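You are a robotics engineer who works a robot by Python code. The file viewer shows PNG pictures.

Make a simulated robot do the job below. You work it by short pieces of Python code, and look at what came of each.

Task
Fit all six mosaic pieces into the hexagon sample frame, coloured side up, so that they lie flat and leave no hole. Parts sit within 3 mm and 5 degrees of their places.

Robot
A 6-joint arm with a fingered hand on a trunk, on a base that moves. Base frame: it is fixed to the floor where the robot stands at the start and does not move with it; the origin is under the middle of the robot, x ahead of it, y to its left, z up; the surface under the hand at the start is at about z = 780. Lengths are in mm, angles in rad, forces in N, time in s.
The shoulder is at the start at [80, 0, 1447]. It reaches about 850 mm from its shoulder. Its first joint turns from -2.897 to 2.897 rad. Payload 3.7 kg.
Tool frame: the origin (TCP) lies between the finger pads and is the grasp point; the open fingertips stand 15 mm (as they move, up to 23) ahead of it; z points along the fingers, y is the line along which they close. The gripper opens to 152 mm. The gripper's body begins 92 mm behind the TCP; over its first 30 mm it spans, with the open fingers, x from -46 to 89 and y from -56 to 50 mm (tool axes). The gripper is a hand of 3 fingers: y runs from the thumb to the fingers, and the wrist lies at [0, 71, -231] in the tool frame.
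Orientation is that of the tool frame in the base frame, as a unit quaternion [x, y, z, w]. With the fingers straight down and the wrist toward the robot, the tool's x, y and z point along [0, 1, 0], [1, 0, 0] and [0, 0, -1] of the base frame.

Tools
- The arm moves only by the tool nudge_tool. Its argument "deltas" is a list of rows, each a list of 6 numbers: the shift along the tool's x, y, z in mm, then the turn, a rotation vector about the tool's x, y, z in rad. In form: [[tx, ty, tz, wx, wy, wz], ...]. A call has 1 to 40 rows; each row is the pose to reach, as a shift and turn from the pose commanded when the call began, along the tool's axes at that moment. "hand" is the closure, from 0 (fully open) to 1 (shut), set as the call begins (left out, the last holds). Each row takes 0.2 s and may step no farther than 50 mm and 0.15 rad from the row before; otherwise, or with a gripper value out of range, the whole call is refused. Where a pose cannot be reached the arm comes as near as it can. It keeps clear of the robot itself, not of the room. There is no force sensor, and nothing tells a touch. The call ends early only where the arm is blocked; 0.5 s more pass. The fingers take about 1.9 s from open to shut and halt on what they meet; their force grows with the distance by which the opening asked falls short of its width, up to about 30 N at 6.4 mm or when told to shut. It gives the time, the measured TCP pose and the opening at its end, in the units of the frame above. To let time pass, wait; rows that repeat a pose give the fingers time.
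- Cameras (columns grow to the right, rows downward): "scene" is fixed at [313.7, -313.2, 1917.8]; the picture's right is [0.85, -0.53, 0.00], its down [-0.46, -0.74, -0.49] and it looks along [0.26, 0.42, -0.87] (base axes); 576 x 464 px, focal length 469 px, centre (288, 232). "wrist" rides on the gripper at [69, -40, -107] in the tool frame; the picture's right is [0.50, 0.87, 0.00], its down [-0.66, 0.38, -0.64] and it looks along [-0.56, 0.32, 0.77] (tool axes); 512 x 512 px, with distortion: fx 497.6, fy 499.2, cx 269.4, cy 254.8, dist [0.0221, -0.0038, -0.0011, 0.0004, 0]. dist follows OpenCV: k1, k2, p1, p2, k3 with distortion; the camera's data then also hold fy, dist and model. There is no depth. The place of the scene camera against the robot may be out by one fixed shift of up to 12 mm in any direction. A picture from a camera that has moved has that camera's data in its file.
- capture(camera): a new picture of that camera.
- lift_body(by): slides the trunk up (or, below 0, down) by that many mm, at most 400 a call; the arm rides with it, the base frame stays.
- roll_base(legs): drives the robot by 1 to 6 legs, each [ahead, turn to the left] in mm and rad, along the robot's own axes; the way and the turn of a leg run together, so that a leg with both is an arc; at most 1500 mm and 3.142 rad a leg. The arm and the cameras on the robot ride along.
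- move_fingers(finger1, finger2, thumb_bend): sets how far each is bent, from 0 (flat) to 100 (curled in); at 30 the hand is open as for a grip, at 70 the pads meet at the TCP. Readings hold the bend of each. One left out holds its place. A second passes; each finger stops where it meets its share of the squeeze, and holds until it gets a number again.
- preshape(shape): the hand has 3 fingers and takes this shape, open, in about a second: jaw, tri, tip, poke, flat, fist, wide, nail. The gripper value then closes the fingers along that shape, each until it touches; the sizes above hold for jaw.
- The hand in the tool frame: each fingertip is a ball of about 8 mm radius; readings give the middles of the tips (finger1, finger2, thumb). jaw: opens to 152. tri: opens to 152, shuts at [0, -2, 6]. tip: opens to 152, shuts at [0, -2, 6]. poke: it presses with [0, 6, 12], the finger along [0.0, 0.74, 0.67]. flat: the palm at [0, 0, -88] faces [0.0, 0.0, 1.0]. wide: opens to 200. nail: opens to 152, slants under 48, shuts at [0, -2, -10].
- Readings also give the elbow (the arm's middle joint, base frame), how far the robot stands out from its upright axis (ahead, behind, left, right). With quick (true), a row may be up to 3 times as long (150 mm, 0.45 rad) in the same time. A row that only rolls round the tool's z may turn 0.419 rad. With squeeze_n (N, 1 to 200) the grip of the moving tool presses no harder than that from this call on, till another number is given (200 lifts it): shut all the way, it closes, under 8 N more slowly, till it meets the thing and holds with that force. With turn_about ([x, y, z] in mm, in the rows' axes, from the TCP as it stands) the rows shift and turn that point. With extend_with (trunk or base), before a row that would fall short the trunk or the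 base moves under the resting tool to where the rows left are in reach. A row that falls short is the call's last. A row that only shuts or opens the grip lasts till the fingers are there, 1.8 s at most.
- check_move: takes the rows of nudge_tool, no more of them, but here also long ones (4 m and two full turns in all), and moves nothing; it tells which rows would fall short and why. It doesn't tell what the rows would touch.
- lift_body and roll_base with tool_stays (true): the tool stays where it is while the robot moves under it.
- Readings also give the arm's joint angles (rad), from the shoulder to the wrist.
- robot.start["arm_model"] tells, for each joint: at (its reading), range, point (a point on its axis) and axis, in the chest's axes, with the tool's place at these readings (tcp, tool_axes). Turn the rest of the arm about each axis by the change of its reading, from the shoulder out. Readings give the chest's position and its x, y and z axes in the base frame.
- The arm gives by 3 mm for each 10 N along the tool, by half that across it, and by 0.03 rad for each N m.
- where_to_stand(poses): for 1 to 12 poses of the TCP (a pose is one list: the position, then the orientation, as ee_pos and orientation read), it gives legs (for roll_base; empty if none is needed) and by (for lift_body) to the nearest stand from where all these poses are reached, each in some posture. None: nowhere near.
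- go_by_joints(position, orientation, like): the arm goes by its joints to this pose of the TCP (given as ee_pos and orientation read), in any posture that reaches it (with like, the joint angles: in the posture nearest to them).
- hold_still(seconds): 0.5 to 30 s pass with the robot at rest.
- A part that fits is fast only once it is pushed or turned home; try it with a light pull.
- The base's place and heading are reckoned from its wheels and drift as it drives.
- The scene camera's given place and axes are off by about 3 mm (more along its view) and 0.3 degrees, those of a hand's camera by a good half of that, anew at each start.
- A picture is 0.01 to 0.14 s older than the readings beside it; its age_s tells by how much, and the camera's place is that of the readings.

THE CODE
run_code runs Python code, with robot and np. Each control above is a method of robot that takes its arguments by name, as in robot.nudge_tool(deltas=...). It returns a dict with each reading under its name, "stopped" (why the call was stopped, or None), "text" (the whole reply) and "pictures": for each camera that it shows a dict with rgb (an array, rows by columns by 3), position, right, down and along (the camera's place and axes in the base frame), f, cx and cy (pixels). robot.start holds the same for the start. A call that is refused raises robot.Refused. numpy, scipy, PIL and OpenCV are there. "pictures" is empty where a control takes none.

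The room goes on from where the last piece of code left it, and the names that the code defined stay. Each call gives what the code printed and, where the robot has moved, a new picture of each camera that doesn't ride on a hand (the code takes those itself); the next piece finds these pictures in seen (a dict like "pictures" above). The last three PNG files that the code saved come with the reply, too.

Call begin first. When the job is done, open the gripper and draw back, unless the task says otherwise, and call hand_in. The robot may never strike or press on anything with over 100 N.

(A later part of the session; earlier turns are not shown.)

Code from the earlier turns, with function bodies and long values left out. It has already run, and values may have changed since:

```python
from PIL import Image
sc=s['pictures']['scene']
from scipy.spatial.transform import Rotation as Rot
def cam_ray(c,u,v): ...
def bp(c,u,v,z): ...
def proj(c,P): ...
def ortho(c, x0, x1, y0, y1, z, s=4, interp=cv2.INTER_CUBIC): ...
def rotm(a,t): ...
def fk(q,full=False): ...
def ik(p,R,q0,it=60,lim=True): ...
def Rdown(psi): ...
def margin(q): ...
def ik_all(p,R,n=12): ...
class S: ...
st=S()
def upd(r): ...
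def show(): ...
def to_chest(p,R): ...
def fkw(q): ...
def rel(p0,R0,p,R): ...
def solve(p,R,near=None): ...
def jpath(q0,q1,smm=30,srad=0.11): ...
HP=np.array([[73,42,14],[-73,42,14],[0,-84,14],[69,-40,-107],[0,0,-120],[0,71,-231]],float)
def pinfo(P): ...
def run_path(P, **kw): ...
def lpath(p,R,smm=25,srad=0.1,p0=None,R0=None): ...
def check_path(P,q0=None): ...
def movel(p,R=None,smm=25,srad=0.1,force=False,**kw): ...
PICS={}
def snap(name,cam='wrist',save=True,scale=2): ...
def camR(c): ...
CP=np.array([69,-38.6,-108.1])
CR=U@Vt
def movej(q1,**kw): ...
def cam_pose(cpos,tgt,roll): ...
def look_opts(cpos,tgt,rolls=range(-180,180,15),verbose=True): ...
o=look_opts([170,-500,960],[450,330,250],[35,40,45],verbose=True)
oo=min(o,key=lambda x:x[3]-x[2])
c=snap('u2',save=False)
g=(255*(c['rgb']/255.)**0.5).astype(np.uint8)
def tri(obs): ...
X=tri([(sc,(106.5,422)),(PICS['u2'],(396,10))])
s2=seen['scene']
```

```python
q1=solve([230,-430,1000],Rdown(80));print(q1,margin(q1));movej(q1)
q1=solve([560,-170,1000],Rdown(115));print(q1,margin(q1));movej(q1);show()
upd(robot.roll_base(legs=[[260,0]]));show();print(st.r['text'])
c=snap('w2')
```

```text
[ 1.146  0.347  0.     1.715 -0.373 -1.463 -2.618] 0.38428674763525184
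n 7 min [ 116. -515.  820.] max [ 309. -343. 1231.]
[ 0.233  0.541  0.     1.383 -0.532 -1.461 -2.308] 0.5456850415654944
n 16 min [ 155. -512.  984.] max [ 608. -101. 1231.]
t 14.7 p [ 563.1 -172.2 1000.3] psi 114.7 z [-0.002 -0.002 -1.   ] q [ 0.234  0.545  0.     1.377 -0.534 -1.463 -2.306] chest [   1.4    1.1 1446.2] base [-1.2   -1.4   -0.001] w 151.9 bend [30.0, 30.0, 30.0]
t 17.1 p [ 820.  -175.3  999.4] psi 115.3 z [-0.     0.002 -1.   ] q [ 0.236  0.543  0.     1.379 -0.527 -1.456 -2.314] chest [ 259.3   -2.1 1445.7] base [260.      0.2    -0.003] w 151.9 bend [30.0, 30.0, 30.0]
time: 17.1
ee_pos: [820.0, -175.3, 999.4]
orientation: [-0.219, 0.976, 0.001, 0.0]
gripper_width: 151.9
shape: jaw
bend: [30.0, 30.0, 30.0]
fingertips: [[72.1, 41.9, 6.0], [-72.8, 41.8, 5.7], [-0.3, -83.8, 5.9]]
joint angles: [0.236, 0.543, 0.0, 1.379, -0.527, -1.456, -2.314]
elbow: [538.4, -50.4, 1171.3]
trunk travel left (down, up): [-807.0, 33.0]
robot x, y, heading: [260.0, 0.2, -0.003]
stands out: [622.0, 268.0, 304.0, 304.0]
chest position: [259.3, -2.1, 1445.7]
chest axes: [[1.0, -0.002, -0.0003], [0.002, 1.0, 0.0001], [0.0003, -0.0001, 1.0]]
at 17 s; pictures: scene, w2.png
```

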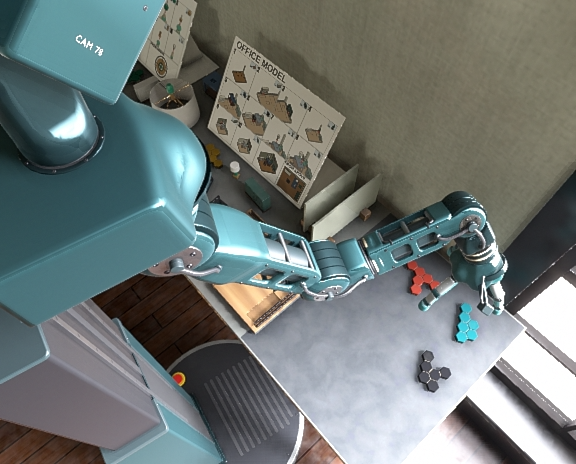

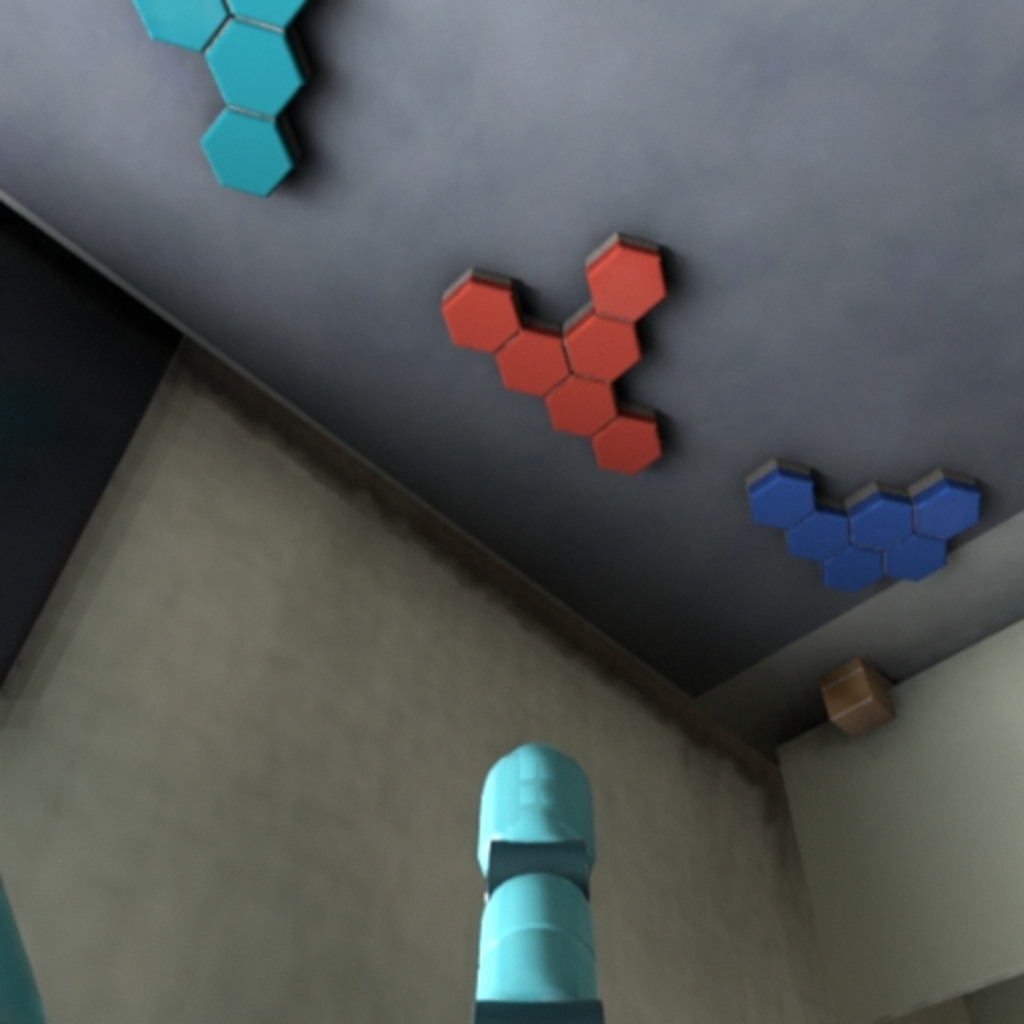

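```python
def lift(by,**kw):
    upd(robot.lift_body(by=float(by),**kw))
lift(-100);show()
def view_pose(tgt,psi,tilt,dist):
    # camera aims at tgt from dist; tilt: 0 = tool straight down (camera 40 deg oblique), 40 = camera straight down
    R=Rdown(psi);Rc=R@CR
    best=None
    for sgn in (1,-1):
        Rn=rotm(Rc[:,0],sgn*np.radians(tilt))@R
        if best is None or (Rn@CR)[2,2]<(best@CR)[2,2]:best=Rn
    if tilt<0:
        best=min([rotm(Rc[:,0],s*np.radians(tilt))@R for s in (1,-1)],key=lambda M:-(M@CR)[2,2])
    R=best;a=(R@CR)[:,2]
    return np.array(tgt,float)-a*dist-R@CP,R
def view(name,tgt,psi,tilt,dist,save=True):
    p,R=view_pose(tgt,psi,tilt,dist)
    q=solve(p,R)
    if q is None: print('no ik',name);return None
    P=jpath(st.q,q);A=np.array([[pp+RR@h for h in HP] for pp,RR in P]).reshape(-1,3)
    print(name,q.round(2),'zmin',A[:,2].min().round())
    if A[:,2].min()<st.zsafe: raise Exception('too low')
    run_path(P);upd(robot.hold_still(seconds=0.5))
    return snap(name,save=save)
st.zsafe=815
for psi,tilt,dist in ((100,35,250),(100,0,230),(60,0,230),(130,20,240)):
    p,R=view_pose([739,-278,790],psi,tilt,dist);q=solve(p,R)
    print(psi,tilt,p.round(),None if q is None else q.round(2),min((p+R@h)[2] for h in HP))
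```

```text
t 18.9 p [ 821.  -175.5  899.5] psi 115.3 z [ 0.  0. -1.] q [ 0.237  0.545  0.     1.379 -0.527 -1.457 -2.314] chest [ 259.2   -3.3 1346.8] base [260.      0.2    -0.003] w 151.9 bend [30.0, 30.0, 30.0]
100 35 [ 725. -291.  905.] [ 0.28  0.62  0.    1.03 -1.11 -1.53 -2.26] 845.3783508871462
100 0 [ 687. -323.  858.] [ 0.64  0.38  0.    1.5  -0.47 -1.36 -2.41] 844.0846794635166
60 0 [ 670. -279.  858.] [ 0.53  0.4   0.    1.47 -0.72 -1.79 -1.77] 844.0846794635166
130 20 [ 725. -320.  887.] [ 0.48  0.36  0.    1.54 -0.56 -1.16 -2.84] 844.9431353889869
at 19 s; pictures: scene
```

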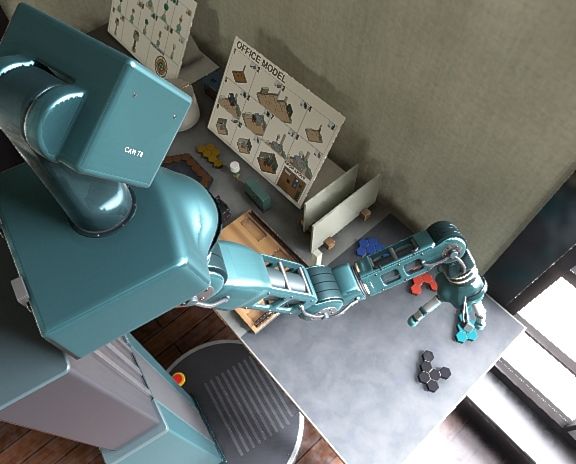

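```python
view('k1',[739,-278,790],100,35,250)
view('k2',[739,-278,790],60,0,220)
view('k3',[739,-278,790],130,0,220)
```

```text
k1 [ 0.28  0.62  0.    1.03 -1.11 -1.53 -2.26] zmin 845.0
k2 [ 0.52  0.41  0.    1.42 -0.72 -1.77 -1.74] zmin 831.0
k3 [ 0.69  0.43  0.    1.39 -0.13 -1.13 -2.95] zmin 817.0
at 27 s; pictures: scene, k1.png, k2.png, k3.png
```

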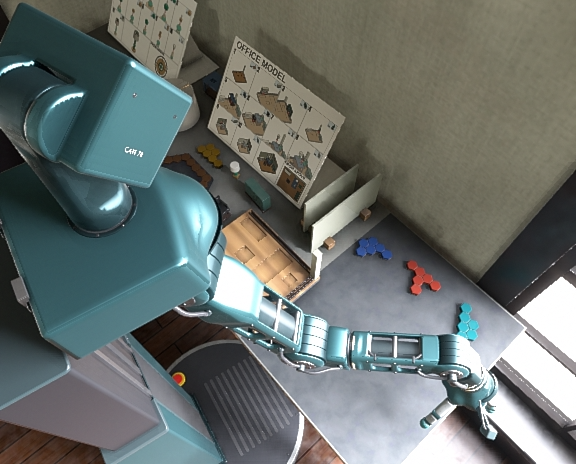

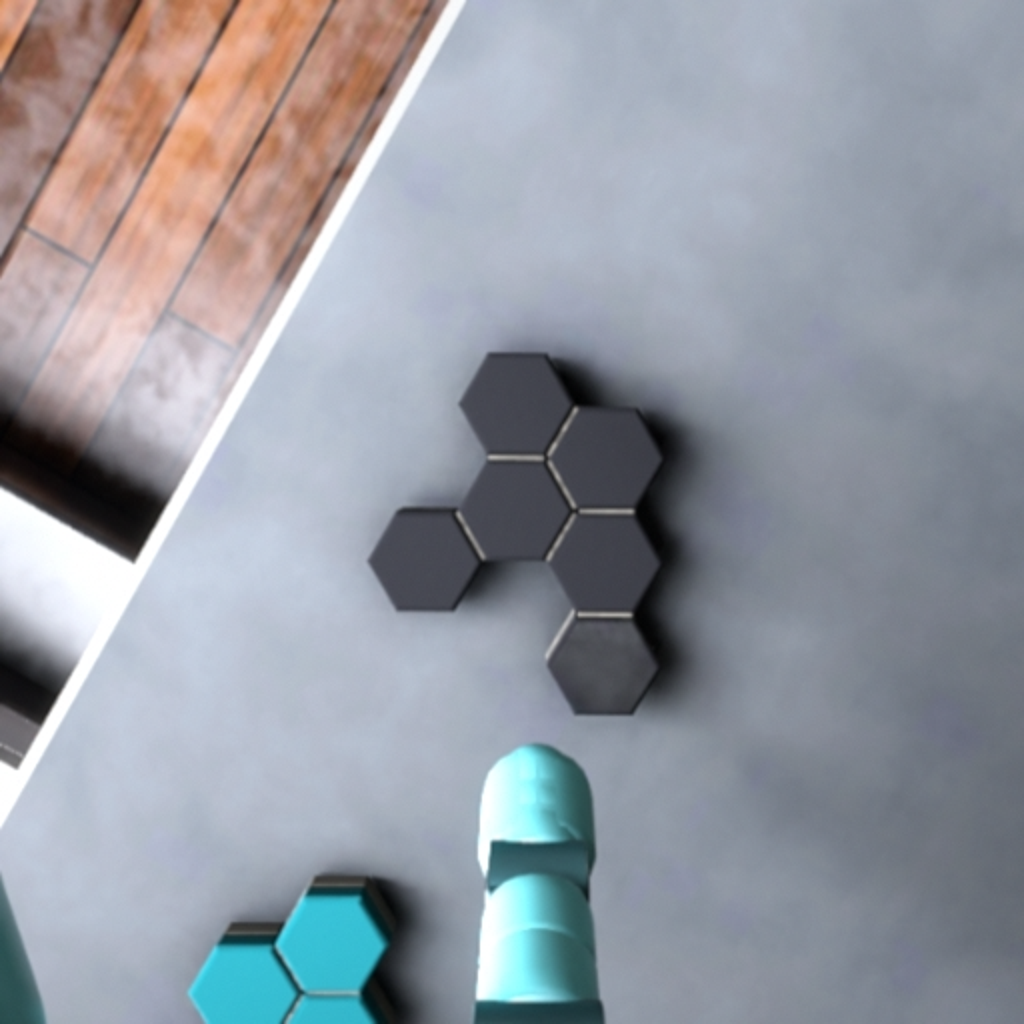

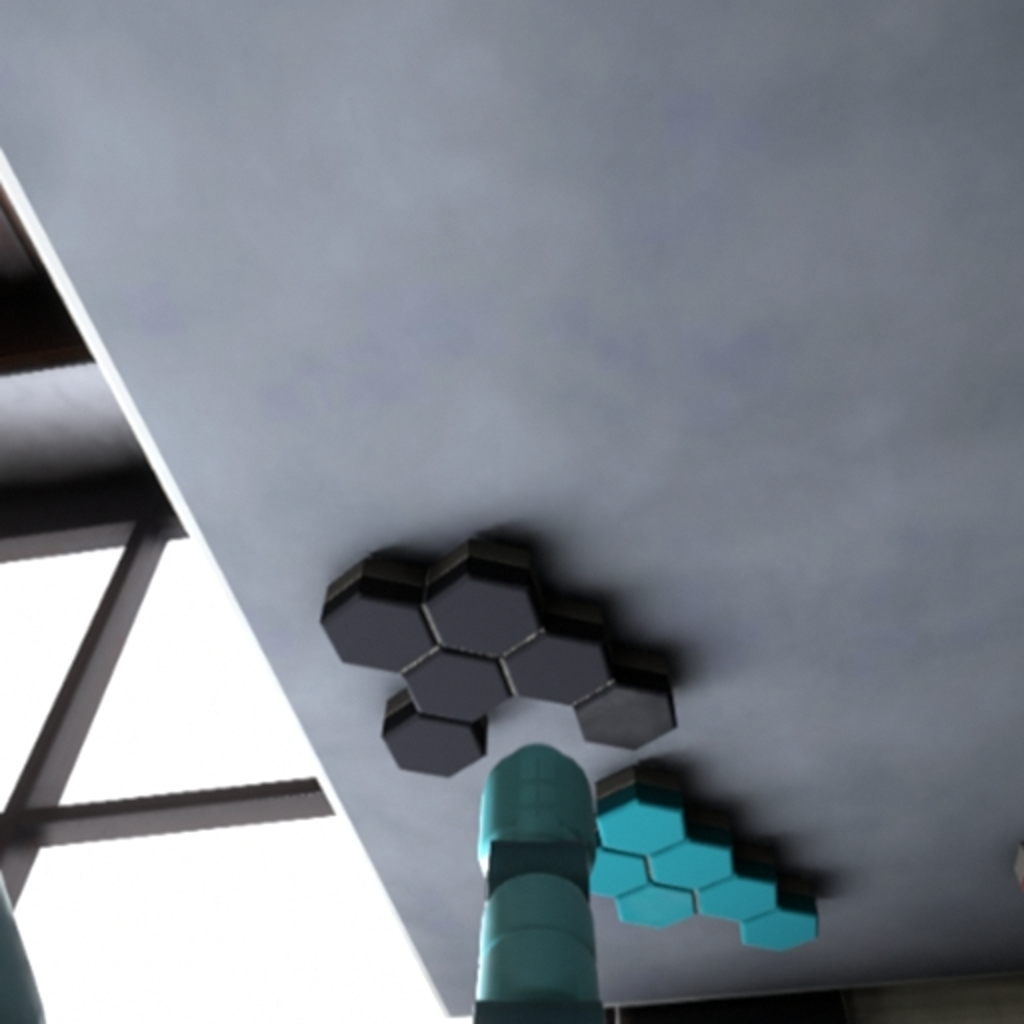

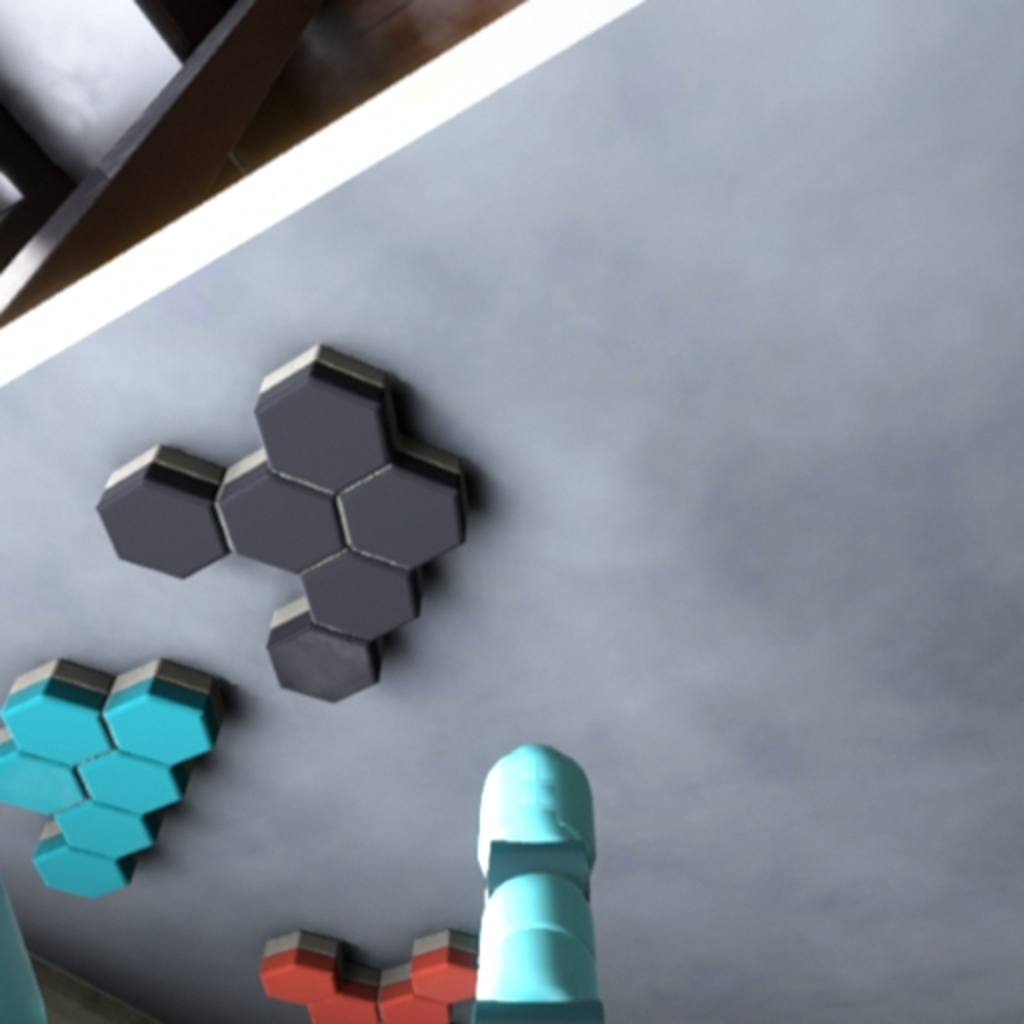

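```python
k1,k2,k3=PICS['k1'],PICS['k2'],PICS['k3']
def T(*o):
    obs=[(PICS[n],(u/2,v/2)) for n,u,v in o];X=tri(obs)
    print(X.round(1),[ (proj(c,X)-np.array(uv)).round(1) for c,uv in obs]);return X
A=T(('k1',547,458),('k2',438,647),('k3',337,495))
B=T(('k1',577,511),('k2',502,657),('k3',347,548))
print(np.linalg.norm(A-B))
z=A[2]
a=bp(k1,605/2,511/2,z);b=bp(k1,603/2,614/2,z);print('pitch',np.linalg.norm(a-b))
top=bp(k3,313/2,378/2,z)
for h in (0,4,8,10,12,14,16): print(h,proj(k3,top-[0,0,h])*2)
Image.fromarray(k3['rgb']).crop((40,160,250,360)).resize((1260,1200),Image.BICUBIC).save('z.png')
```

```text
[ 745.1 -300.5  819.6] [array([-54.2,  13.5]), array([-4.7, -5.3]), array([65.3, 21.5])]
[ 749.9 -287.6  818.3] [array([-53.4,  13.8]), array([-4.2, -4.9]), array([61.9, 19.6])]
13.870421598296549
pitch 23.006936844972614
0 [313.148 378.003]
4 [317.277 364.782]
8 [321.252 352.046]
10 [323.184 345.852]
12 [325.082 339.769]
14 [326.945 333.794]
16 [328.775 327.925]
at 27 s; pictures: z.png
```

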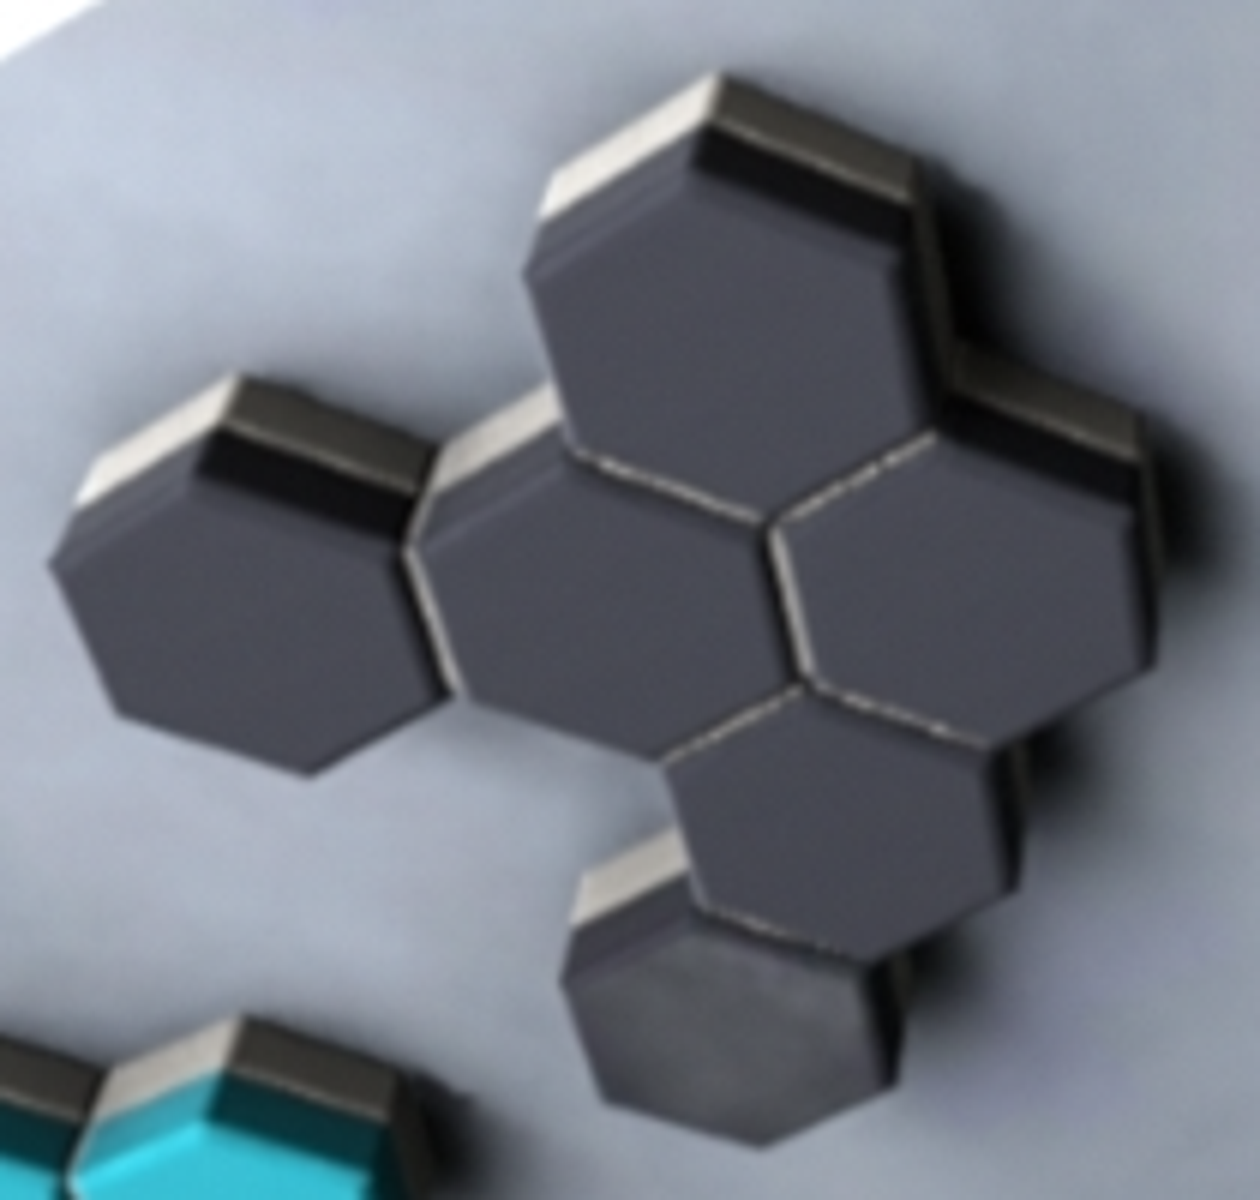

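```python
for n,(psi,tilt,dist) in zip(('k1','k2','k3'),((100,35,250),(60,0,220),(130,0,220))):
    c=PICS[n];p,R=view_pose([739,-278,790],psi,tilt,dist)
    print(n,'plan',p.round(1),'got',c['p'],'dR',Rot.from_matrix(R.T@c['R']).as_rotvec(),'cam',c['position'],(p+R@CP).round(1),'along',c['along'],(R@CR)[:,2],c['age_s'],c['q'],c['cp'])
    print('  target px',proj(c,[739,-278,790])*2)
print(bp(k1,547/2,458/2,790),bp(k2,438/2,647/2,790),bp(k3,337/2,495/2,790))
```

```text
k1 plan [ 725.1 -291.1  905.2] got [ 722.1 -288.5  904.2] dR [ 0.003  0.004 -0.002] cam [ 720.7 -291.9 1039.1] [ 722.3 -292.  1039. ] along [ 0.065  0.053 -0.997] [ 0.067  0.056 -0.996] 0.04 [ 0.279  0.611  0.     1.04  -1.11  -1.534 -2.267] [ 259.4   -3.5 1346.8]
  target px [535.102 517.459]
k2 plan [ 676.6 -279.1  850.4] got [ 674.9 -278.   850.1] dR [-0.004  0.001  0.002] cam [ 595.6 -278.5  957.2] [ 597.6 -278.   958.5] along [ 0.645  0.002 -0.764] [ 0.643 -0.    -0.766] 0.036 [ 0.522  0.41   0.     1.421 -0.71  -1.77  -1.737] [ 259.2   -3.4 1346.8]
  target px [539.376 517.489]
k3 plan [ 718.7 -337.   850.4] got [ 719.7 -336.1  849.3] dR [-0.005  0.007  0.002] cam [ 691.9 -409.7  956.4] [ 690.6 -410.9  958.5] along [ 0.217  0.603 -0.768] [ 0.22   0.604 -0.766] 0.031 [ 0.689  0.431  0.     1.384 -0.134 -1.133 -2.948] [ 259.4   -3.5 1346.8]
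  target px [540.146 513.476]
[ 725.72  -285.321  790.   ] [ 781.159 -303.254  790.   ] [ 778.127 -297.94   790.   ]
at 27 s; pictures: none, as the robot has not moved
```

```python
ims=[ortho(PICS[n],660,960,-380,-160,790,s=2) for n in ('k1','k2','k3')]+[ortho(s2,660,960,-380,-160,790,s=2)]
Image.fromarray(np.hstack(ims)).save('o.png')
```

```text
at 27 s; pictures: o.png
```

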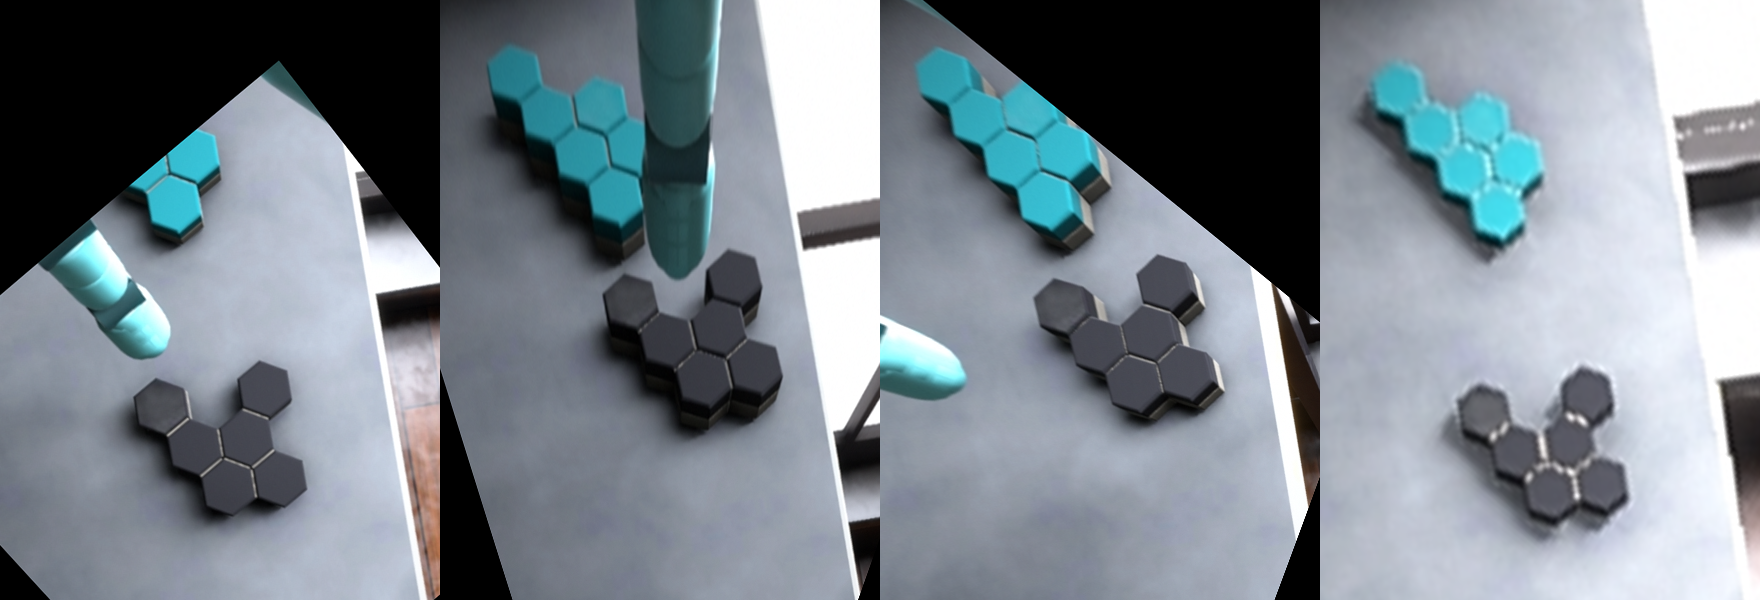

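```python
A=T(('k2',438,647),('k3',337,495));B=T(('k2',502,657),('k3',347,548));print(np.linalg.norm(A-B))
ud=np.array([-np.sin(np.radians(10)),np.cos(np.radians(10)),0])
def height_over(base_uv,top_uv,d=None):
    b=bp(sc,*base_uv,780);best=None
    for z in np.arange(780,1400,2.):
        t=bp(sc,*top_uv,z);e=np.linalg.norm((t-b)[:2]) if d is None else abs((t-b)@d)
        if best is None or e<best[0]:best=(e,t)
    return b.round(),best[1].round(),round(best[0],1)
print('signL',height_over((208,127),(236,37),ud))
print('signR',height_over((300,208),(345,118),ud))
print('post',height_over((314,281),(316,251)))
print('wall1',height_over((311,253),(312,228)))
print('wall2',height_over((304,232),(305,205)))
print('rod',height_over((90,93),(66,44)))
print('minilamp',height_over((237,178),(235,164)))
print('sign2 bottom',bp(sc,108,31,780),bp(sc,166,84,780))
print('shade',bp(sc,177,118,780),'tube',bp(sc,140,100,780),bp(sc,135,85,800))
```

```text
[ 774.7 -302.3  796.1] [array([0.2, 0.5]), array([ 0.4, -0.5])]
[ 780.4 -287.1  794.3] [array([0.3, 0.6]), array([ 0.4, -0.6])]
16.308161605608532
signL (array([639., 690., 780.]), array([ 783.,  714., 1040.]), np.float64(0.7))
signR (array([723., 278., 780.]), array([ 865.,  304., 1044.]), np.float64(0.3))
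post (array([632.,  68., 780.]), array([629.,  71., 952.]), np.float64(3.7))
wall1 (array([671., 141., 780.]), array([668., 143., 916.]), np.float64(3.4))
wall2 (array([690., 206., 780.]), array([689., 207., 918.]), np.float64(1.7))
rod (array([ 373., 1031.,  780.]), array([ 374., 1032.,  974.]), np.float64(1.2))
minilamp (array([621., 466., 780.]), array([622., 466., 848.]), np.float64(0.8))
sign2 bottom [ 539.915 1295.919  780.   ] [606.173 935.233 780.   ]
shade [571.887 776.5   780.   ] tube [502.196 913.166 780.   ] [511.813 963.496 800.   ]
at 27 s; pictures: none, as the robot has not moved
```

```python
from scipy.spatial import cKDTree
OBS={}
def seg(a,b,s=10):
    a=np.array(a,float);b=np.array(b,float);n=int(np.linalg.norm(b-a)/s)+2;return a+(b-a)*np.linspace(0,1,n)[:,None]
def quad(a,b,c,d,s=10):
    L=seg(a,d,s);Rr=np.array(b,float)+(np.array(c,float)-np.array(b,float))*np.linspace(0,1,len(L))[:,None]
    return np.vstack([seg(l,r,s) for l,r in zip(L,Rr)])
def cyl(c,r,z1,s=8):
    out=[]
    for z in np.r_[np.arange(780,z1,s),z1]:
        n=max(4,int(2*np.pi*r/s));a=np.arange(n)*2*np.pi/n
        out.append(np.stack([c[0]+r*np.cos(a),c[1]+r*np.sin(a),np.full(n,z)],1))
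    for rr in np.arange(0,r,s):
        n=max(1,int(2*np.pi*rr/s));a=np.arange(n)*2*np.pi/n
        out.append(np.stack([c[0]+rr*np.cos(a),c[1]+rr*np.sin(a),np.full(n,z1)],1))
    return np.vstack(out)
OBS['sign']=quad([639,690,780],[723,278,780],[865,304,1048],[783,714,1048])
OBS['sign2']=quad([540,1296,780],[606,935,780],[745,960,1048],[680,1320,1048])
OBS['post']=cyl((630,70),14,958)
OBS['wall1']=quad([671,141,780],[905,182,780],[905,182,922],[671,141,922])
OBS['wall2']=quad([690,206,780],[905,245,780],[905,245,922],[690,206,922])
OBS['rod']=np.vstack([cyl((373,1031),7,980),cyl((373,1031),60,810)])
OBS['minilamp']=cyl((621,466),16,850)
OBS['chair']=cyl((520,375),28,845)
OBS['cab']=quad([635,330,835],[655,333,835],[640,425,835],[620,422,835])
OBS['shade']=cyl((572,780),65,900)
OBS['gchair']=cyl((460,720),22,850)
OBS['white']=cyl((372,345),14,825)
OBS['floorplate']=quad([385,310,802],[430,30,802],[645,65,802],[600,345,802])
OBS['backwall']=quad([1010,-420,780],[710,1350,780],[710,1350,1500],[1010,-420,1500],25)
def build():
    global OP,ON,TREE
    OP=np.vstack(list(OBS.values()));ON=np.concatenate([[k]*len(v) for k,v in OBS.items()]);TREE=cKDTree(OP)
build()
def spheres(q,tips=None,cp=None,cR=None):
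    cp=st.cp if cp is None else cp;cR=st.cR if cR is None else cR
    tips=st.tips if tips is None else tips
    p,R,pts,axs=fk(q,True);out=[]
    def add(a,b,r,n):
        for x in seg(a,b,15): out.append((*(cR@x+cp),r,n))
    add(pts[1],pts[2],65,0);add(pts[2],pts[4],52,1);add(pts[4],p+R@np.array([0,0,-135.]),48,2);add(p+R@np.array([0,0,-135.]),p+R@np.array([0,0,-115.]),48,3)
    add(p+R@np.array([45,-26,-135.]),p+R@CP,22,4)
    for t in tips:
        d=np.array([t[0],t[1],0]);
    for t,d in zip(tips,([.866,.5,0],[-.866,.5,0],[0,-1,0])):
        d=np.array(d);b=d*36+[0,0,-92];rt=np.array(t)@d
        k=d*max((36+rt)/2+6,0)+[0,0,-40]
        add(p+R@b,p+R@k,14,5);add(p+R@k,p+R@np.array(t),10,6)
    return np.array(out)
PN=['upper','fore','wrist','palm','cam','finger','tip']
def clear(q,**kw):
    s=spheres(q,**kw);d,i=TREE.query(s[:,:3]);d=d-s[:,3];k=d.argmin()
    return round(d[k],1),PN[int(s[k,4])],ON[i[k]],round((s[:,2]-s[:,3]).min(),1)
def clear_j(q0,q1,n=25,**kw):
    r=[clear(q0+(q1-q0)*t,**kw) for t in np.linspace(0,1,n)]
    return min(r,key=lambda x:x[0])[:3],min(x[3] for x in r)
def gj(q1,minc=25,zmin=800,**kw):
    c,z=clear_j(st.q,q1);print('clear',c,'zmin',z)
    if c[0]<minc or z<zmin: raise Exception('too close')
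    return run_path(jpath(st.q,q1),**kw)
print(clear(st.q))
lift(125);show()
qa=solve([720,-250,1060],Rdown(115));print(qa,margin(qa),clear_j(st.q,qa))
qb=qa.copy();qb[0]=-1.35;print(fkw(qb)[0],clear_j(qa,qb))
```

```text
(np.float64(181.8), 'upper', np.str_('post'), np.float64(833.5))
t 29.5 p [ 716.6 -335.2  973.4] psi 129.9 z [-0.008 -0.001 -1.   ] q [ 0.691  0.429  0.     1.386 -0.133 -1.133 -2.95 ] chest [ 257.5   -1.5 1470.7] base [260.      0.2    -0.003] w 151.9 bend [30.0, 30.0, 30.0]
[ 0.479  0.394  0.     1.788 -0.401 -1.593 -2.621] 0.38109795260990165 ((np.float64(188.4), 'tip', np.str_('backwall')), np.float64(957.1))
[ 479.819  431.875 1060.11 ] ((np.float64(54.4), 'tip', np.str_('backwall')), np.float64(1044.0))
at 30 s; pictures: scene
```

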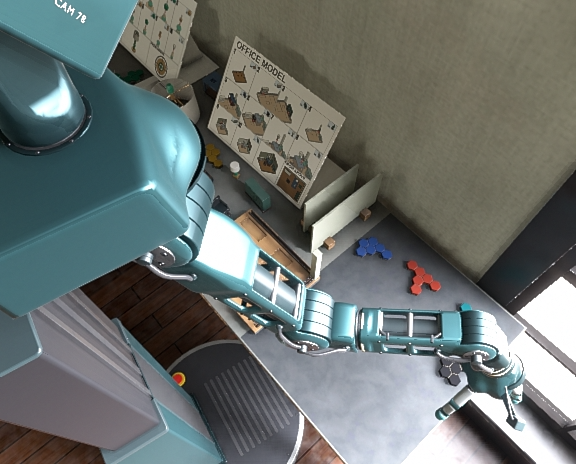

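```python
qa=solve([670,-220,1030],Rdown(118));print(qa,margin(qa),clear_j(st.q,qa))
qb=qa.copy();qb[0]=-1.40;print(fkw(qb)[0],clear_j(qa,qb))
gj(qa);gj(qb,minc=50);show()
c=snap('f0')
```

```text
[ 0.478  0.197  0.     1.969 -0.373 -1.562 -2.654] 0.3483334011434396 ((np.float64(220.5), 'tip', np.str_('post')), np.float64(957.1))
[ 445.092  381.578 1030.06 ] ((np.float64(57.6), 'tip', np.str_('post')), np.float64(1014.0))
clear (np.float64(220.5), 'tip', np.str_('post')) zmin 957.1
clear (np.float64(58.1), 'tip', np.str_('post')) zmin 1013.8
t 36.5 p [ 440.8  381.  1032.4] psi -134.0 z [ 0.004  0.005 -1.   ] q [-1.41   0.19   0.     1.991 -0.375 -1.573 -2.655] chest [ 257.7   -2.2 1470.6] base [260.      0.2    -0.003] w 151.9 bend [30.0, 30.0, 30.0]
at 36 s; pictures: scene, f0.png
```

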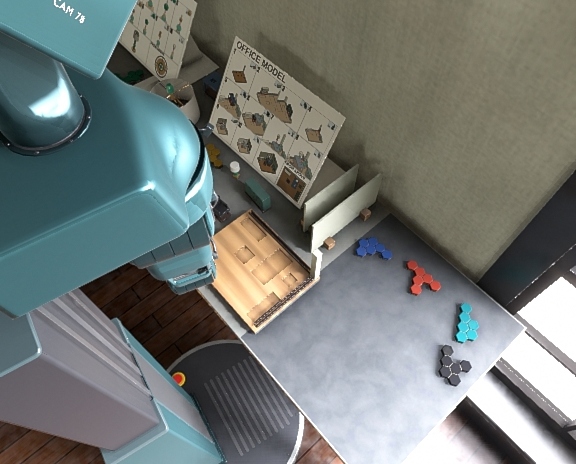

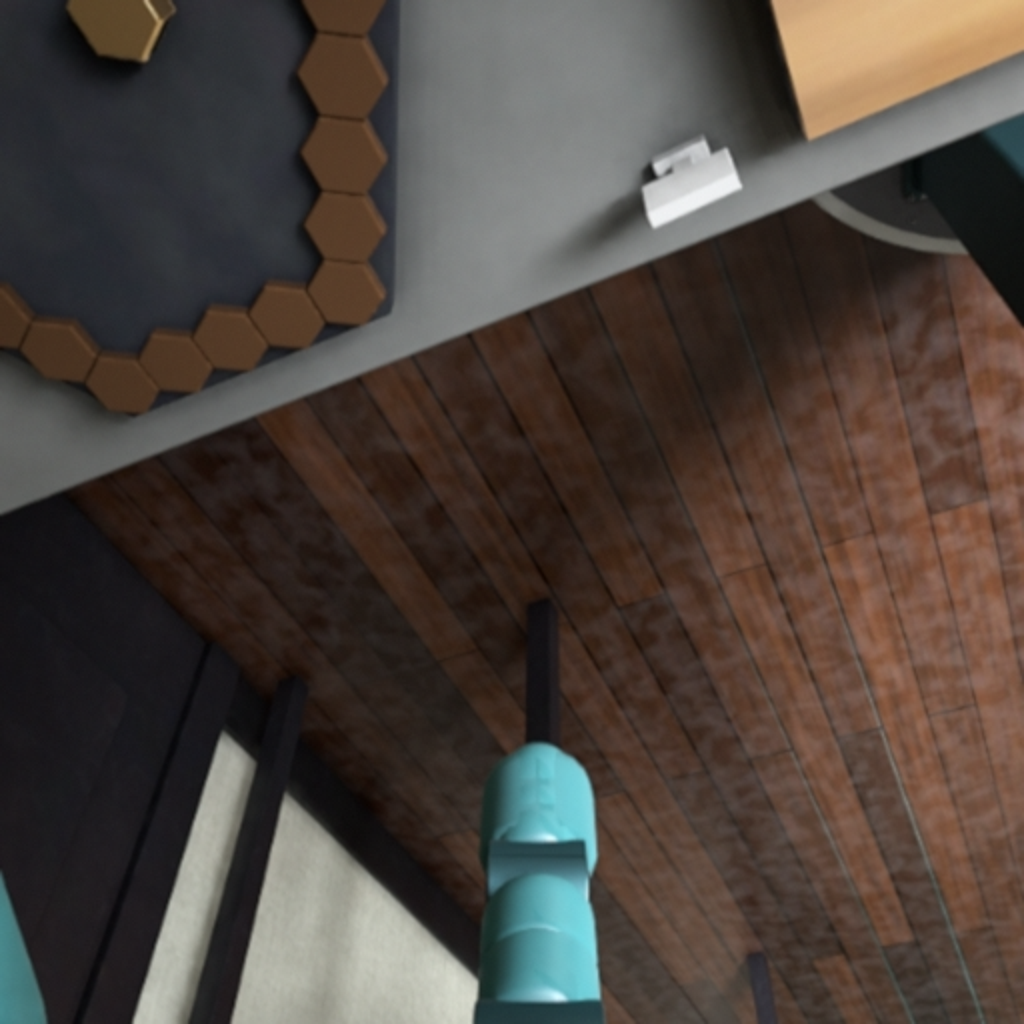

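```python
def view(name,tgt,psi,tilt,dist,save=True,minc=25,zmin=820,near=None):
    p,R=view_pose(tgt,psi,tilt,dist)
    q=solve(p,R,near)
    if q is None: print('no ik',name);return None
    print(name,q.round(2),p.round())
    gj(q,minc,zmin);upd(robot.hold_still(seconds=0.5))
    return snap(name,save=save)
lift(-90)
view('f1',[441,536,795],185,30,330)
view('f2',[441,536,795],165,5,290)
view('f3',[441,536,795],235,5,290)
```

```text
no ik f1
f2 [-1.46  0.6   0.    1.21 -0.77 -1.9  -1.67] [467. 443. 918.]
clear (np.float64(55.7), 'tip', np.str_('chair')) zmin 892.6
f3 [-1.29  0.63  0.    1.15 -0.31 -1.1  -2.8 ] [538. 529. 918.]
clear (np.float64(56.2), 'tip', np.str_('minilamp')) zmin 885.0
at 45 s; pictures: scene, f2.png, f3.png
```

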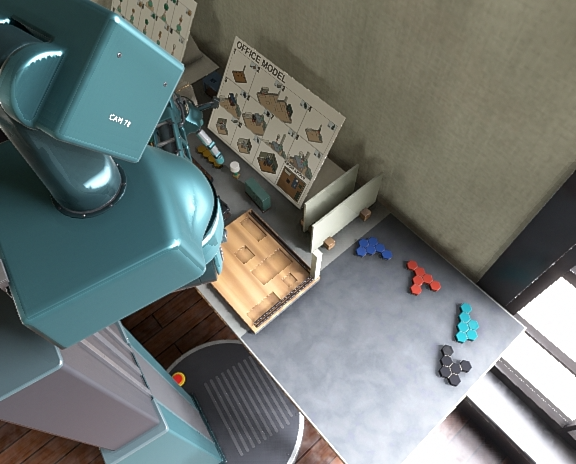

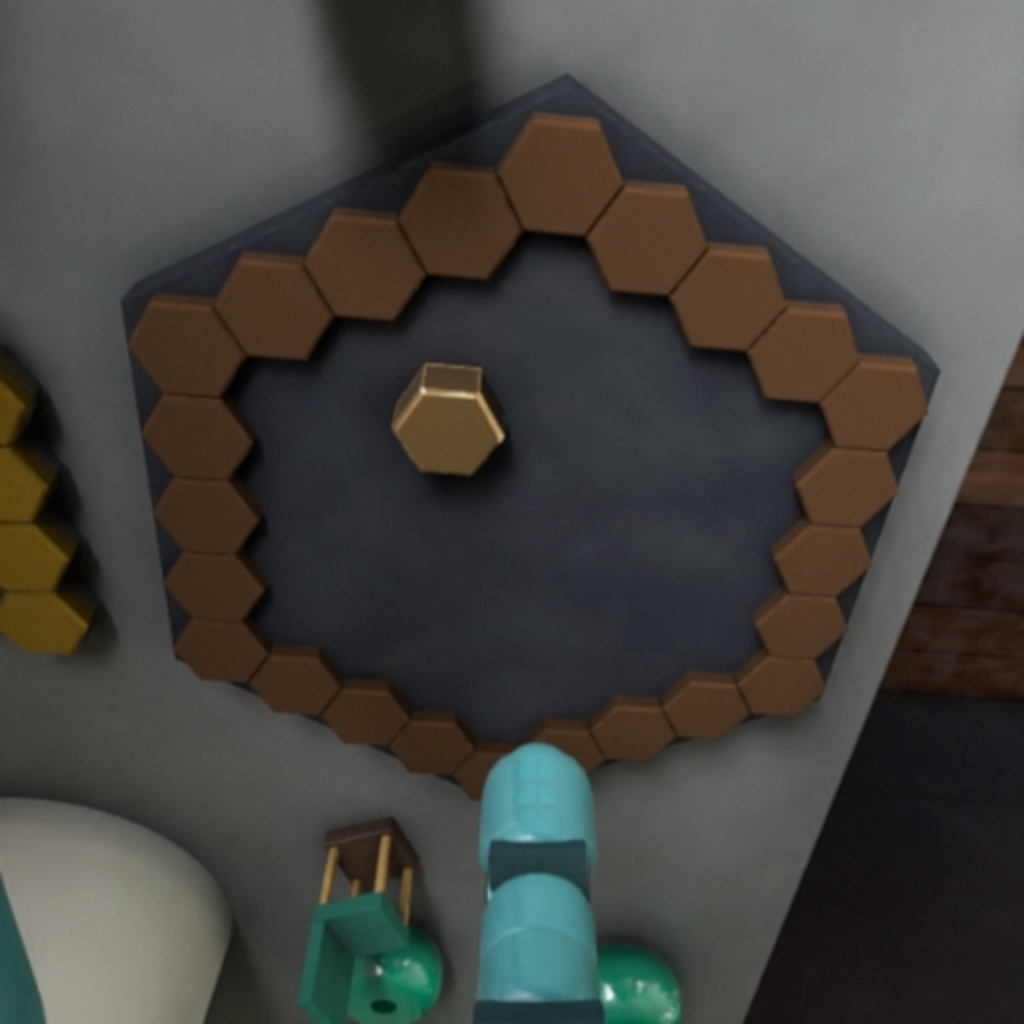

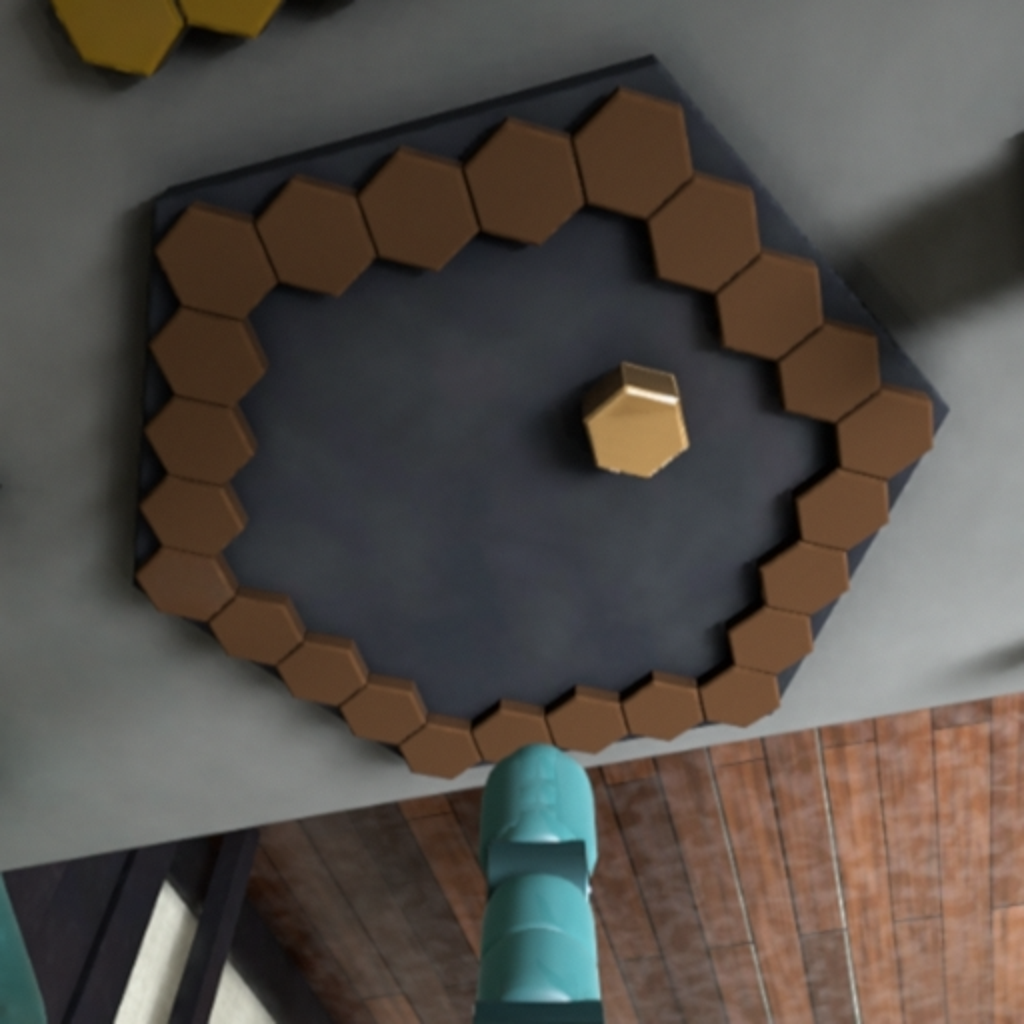

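```python
f2,f3=PICS['f2'],PICS['f3']
ims=[ortho(PICS[n],310,660,390,690,793,s=2.6) for n in ('f2','f3')]
Image.fromarray(np.hstack(ims)).save('o.png')
def zoom(c,u0,v0,u1,v1,name='z.png',s=6,gam=1.0):
    g=(255*(c['rgb']/255.)**gam).astype(np.uint8)
    im=Image.fromarray(g).crop((u0,v0,u1,v1));im.resize((im.width*s,im.height*s),Image.BICUBIC).save(name)
zoom(f3,240,20,480,250,'z.png',5,0.55)
zoom(f3,60,250,300,400,'z2.png',5,0.55)
```

```text
at 45 s; pictures: o.png, z.png, z2.png
```

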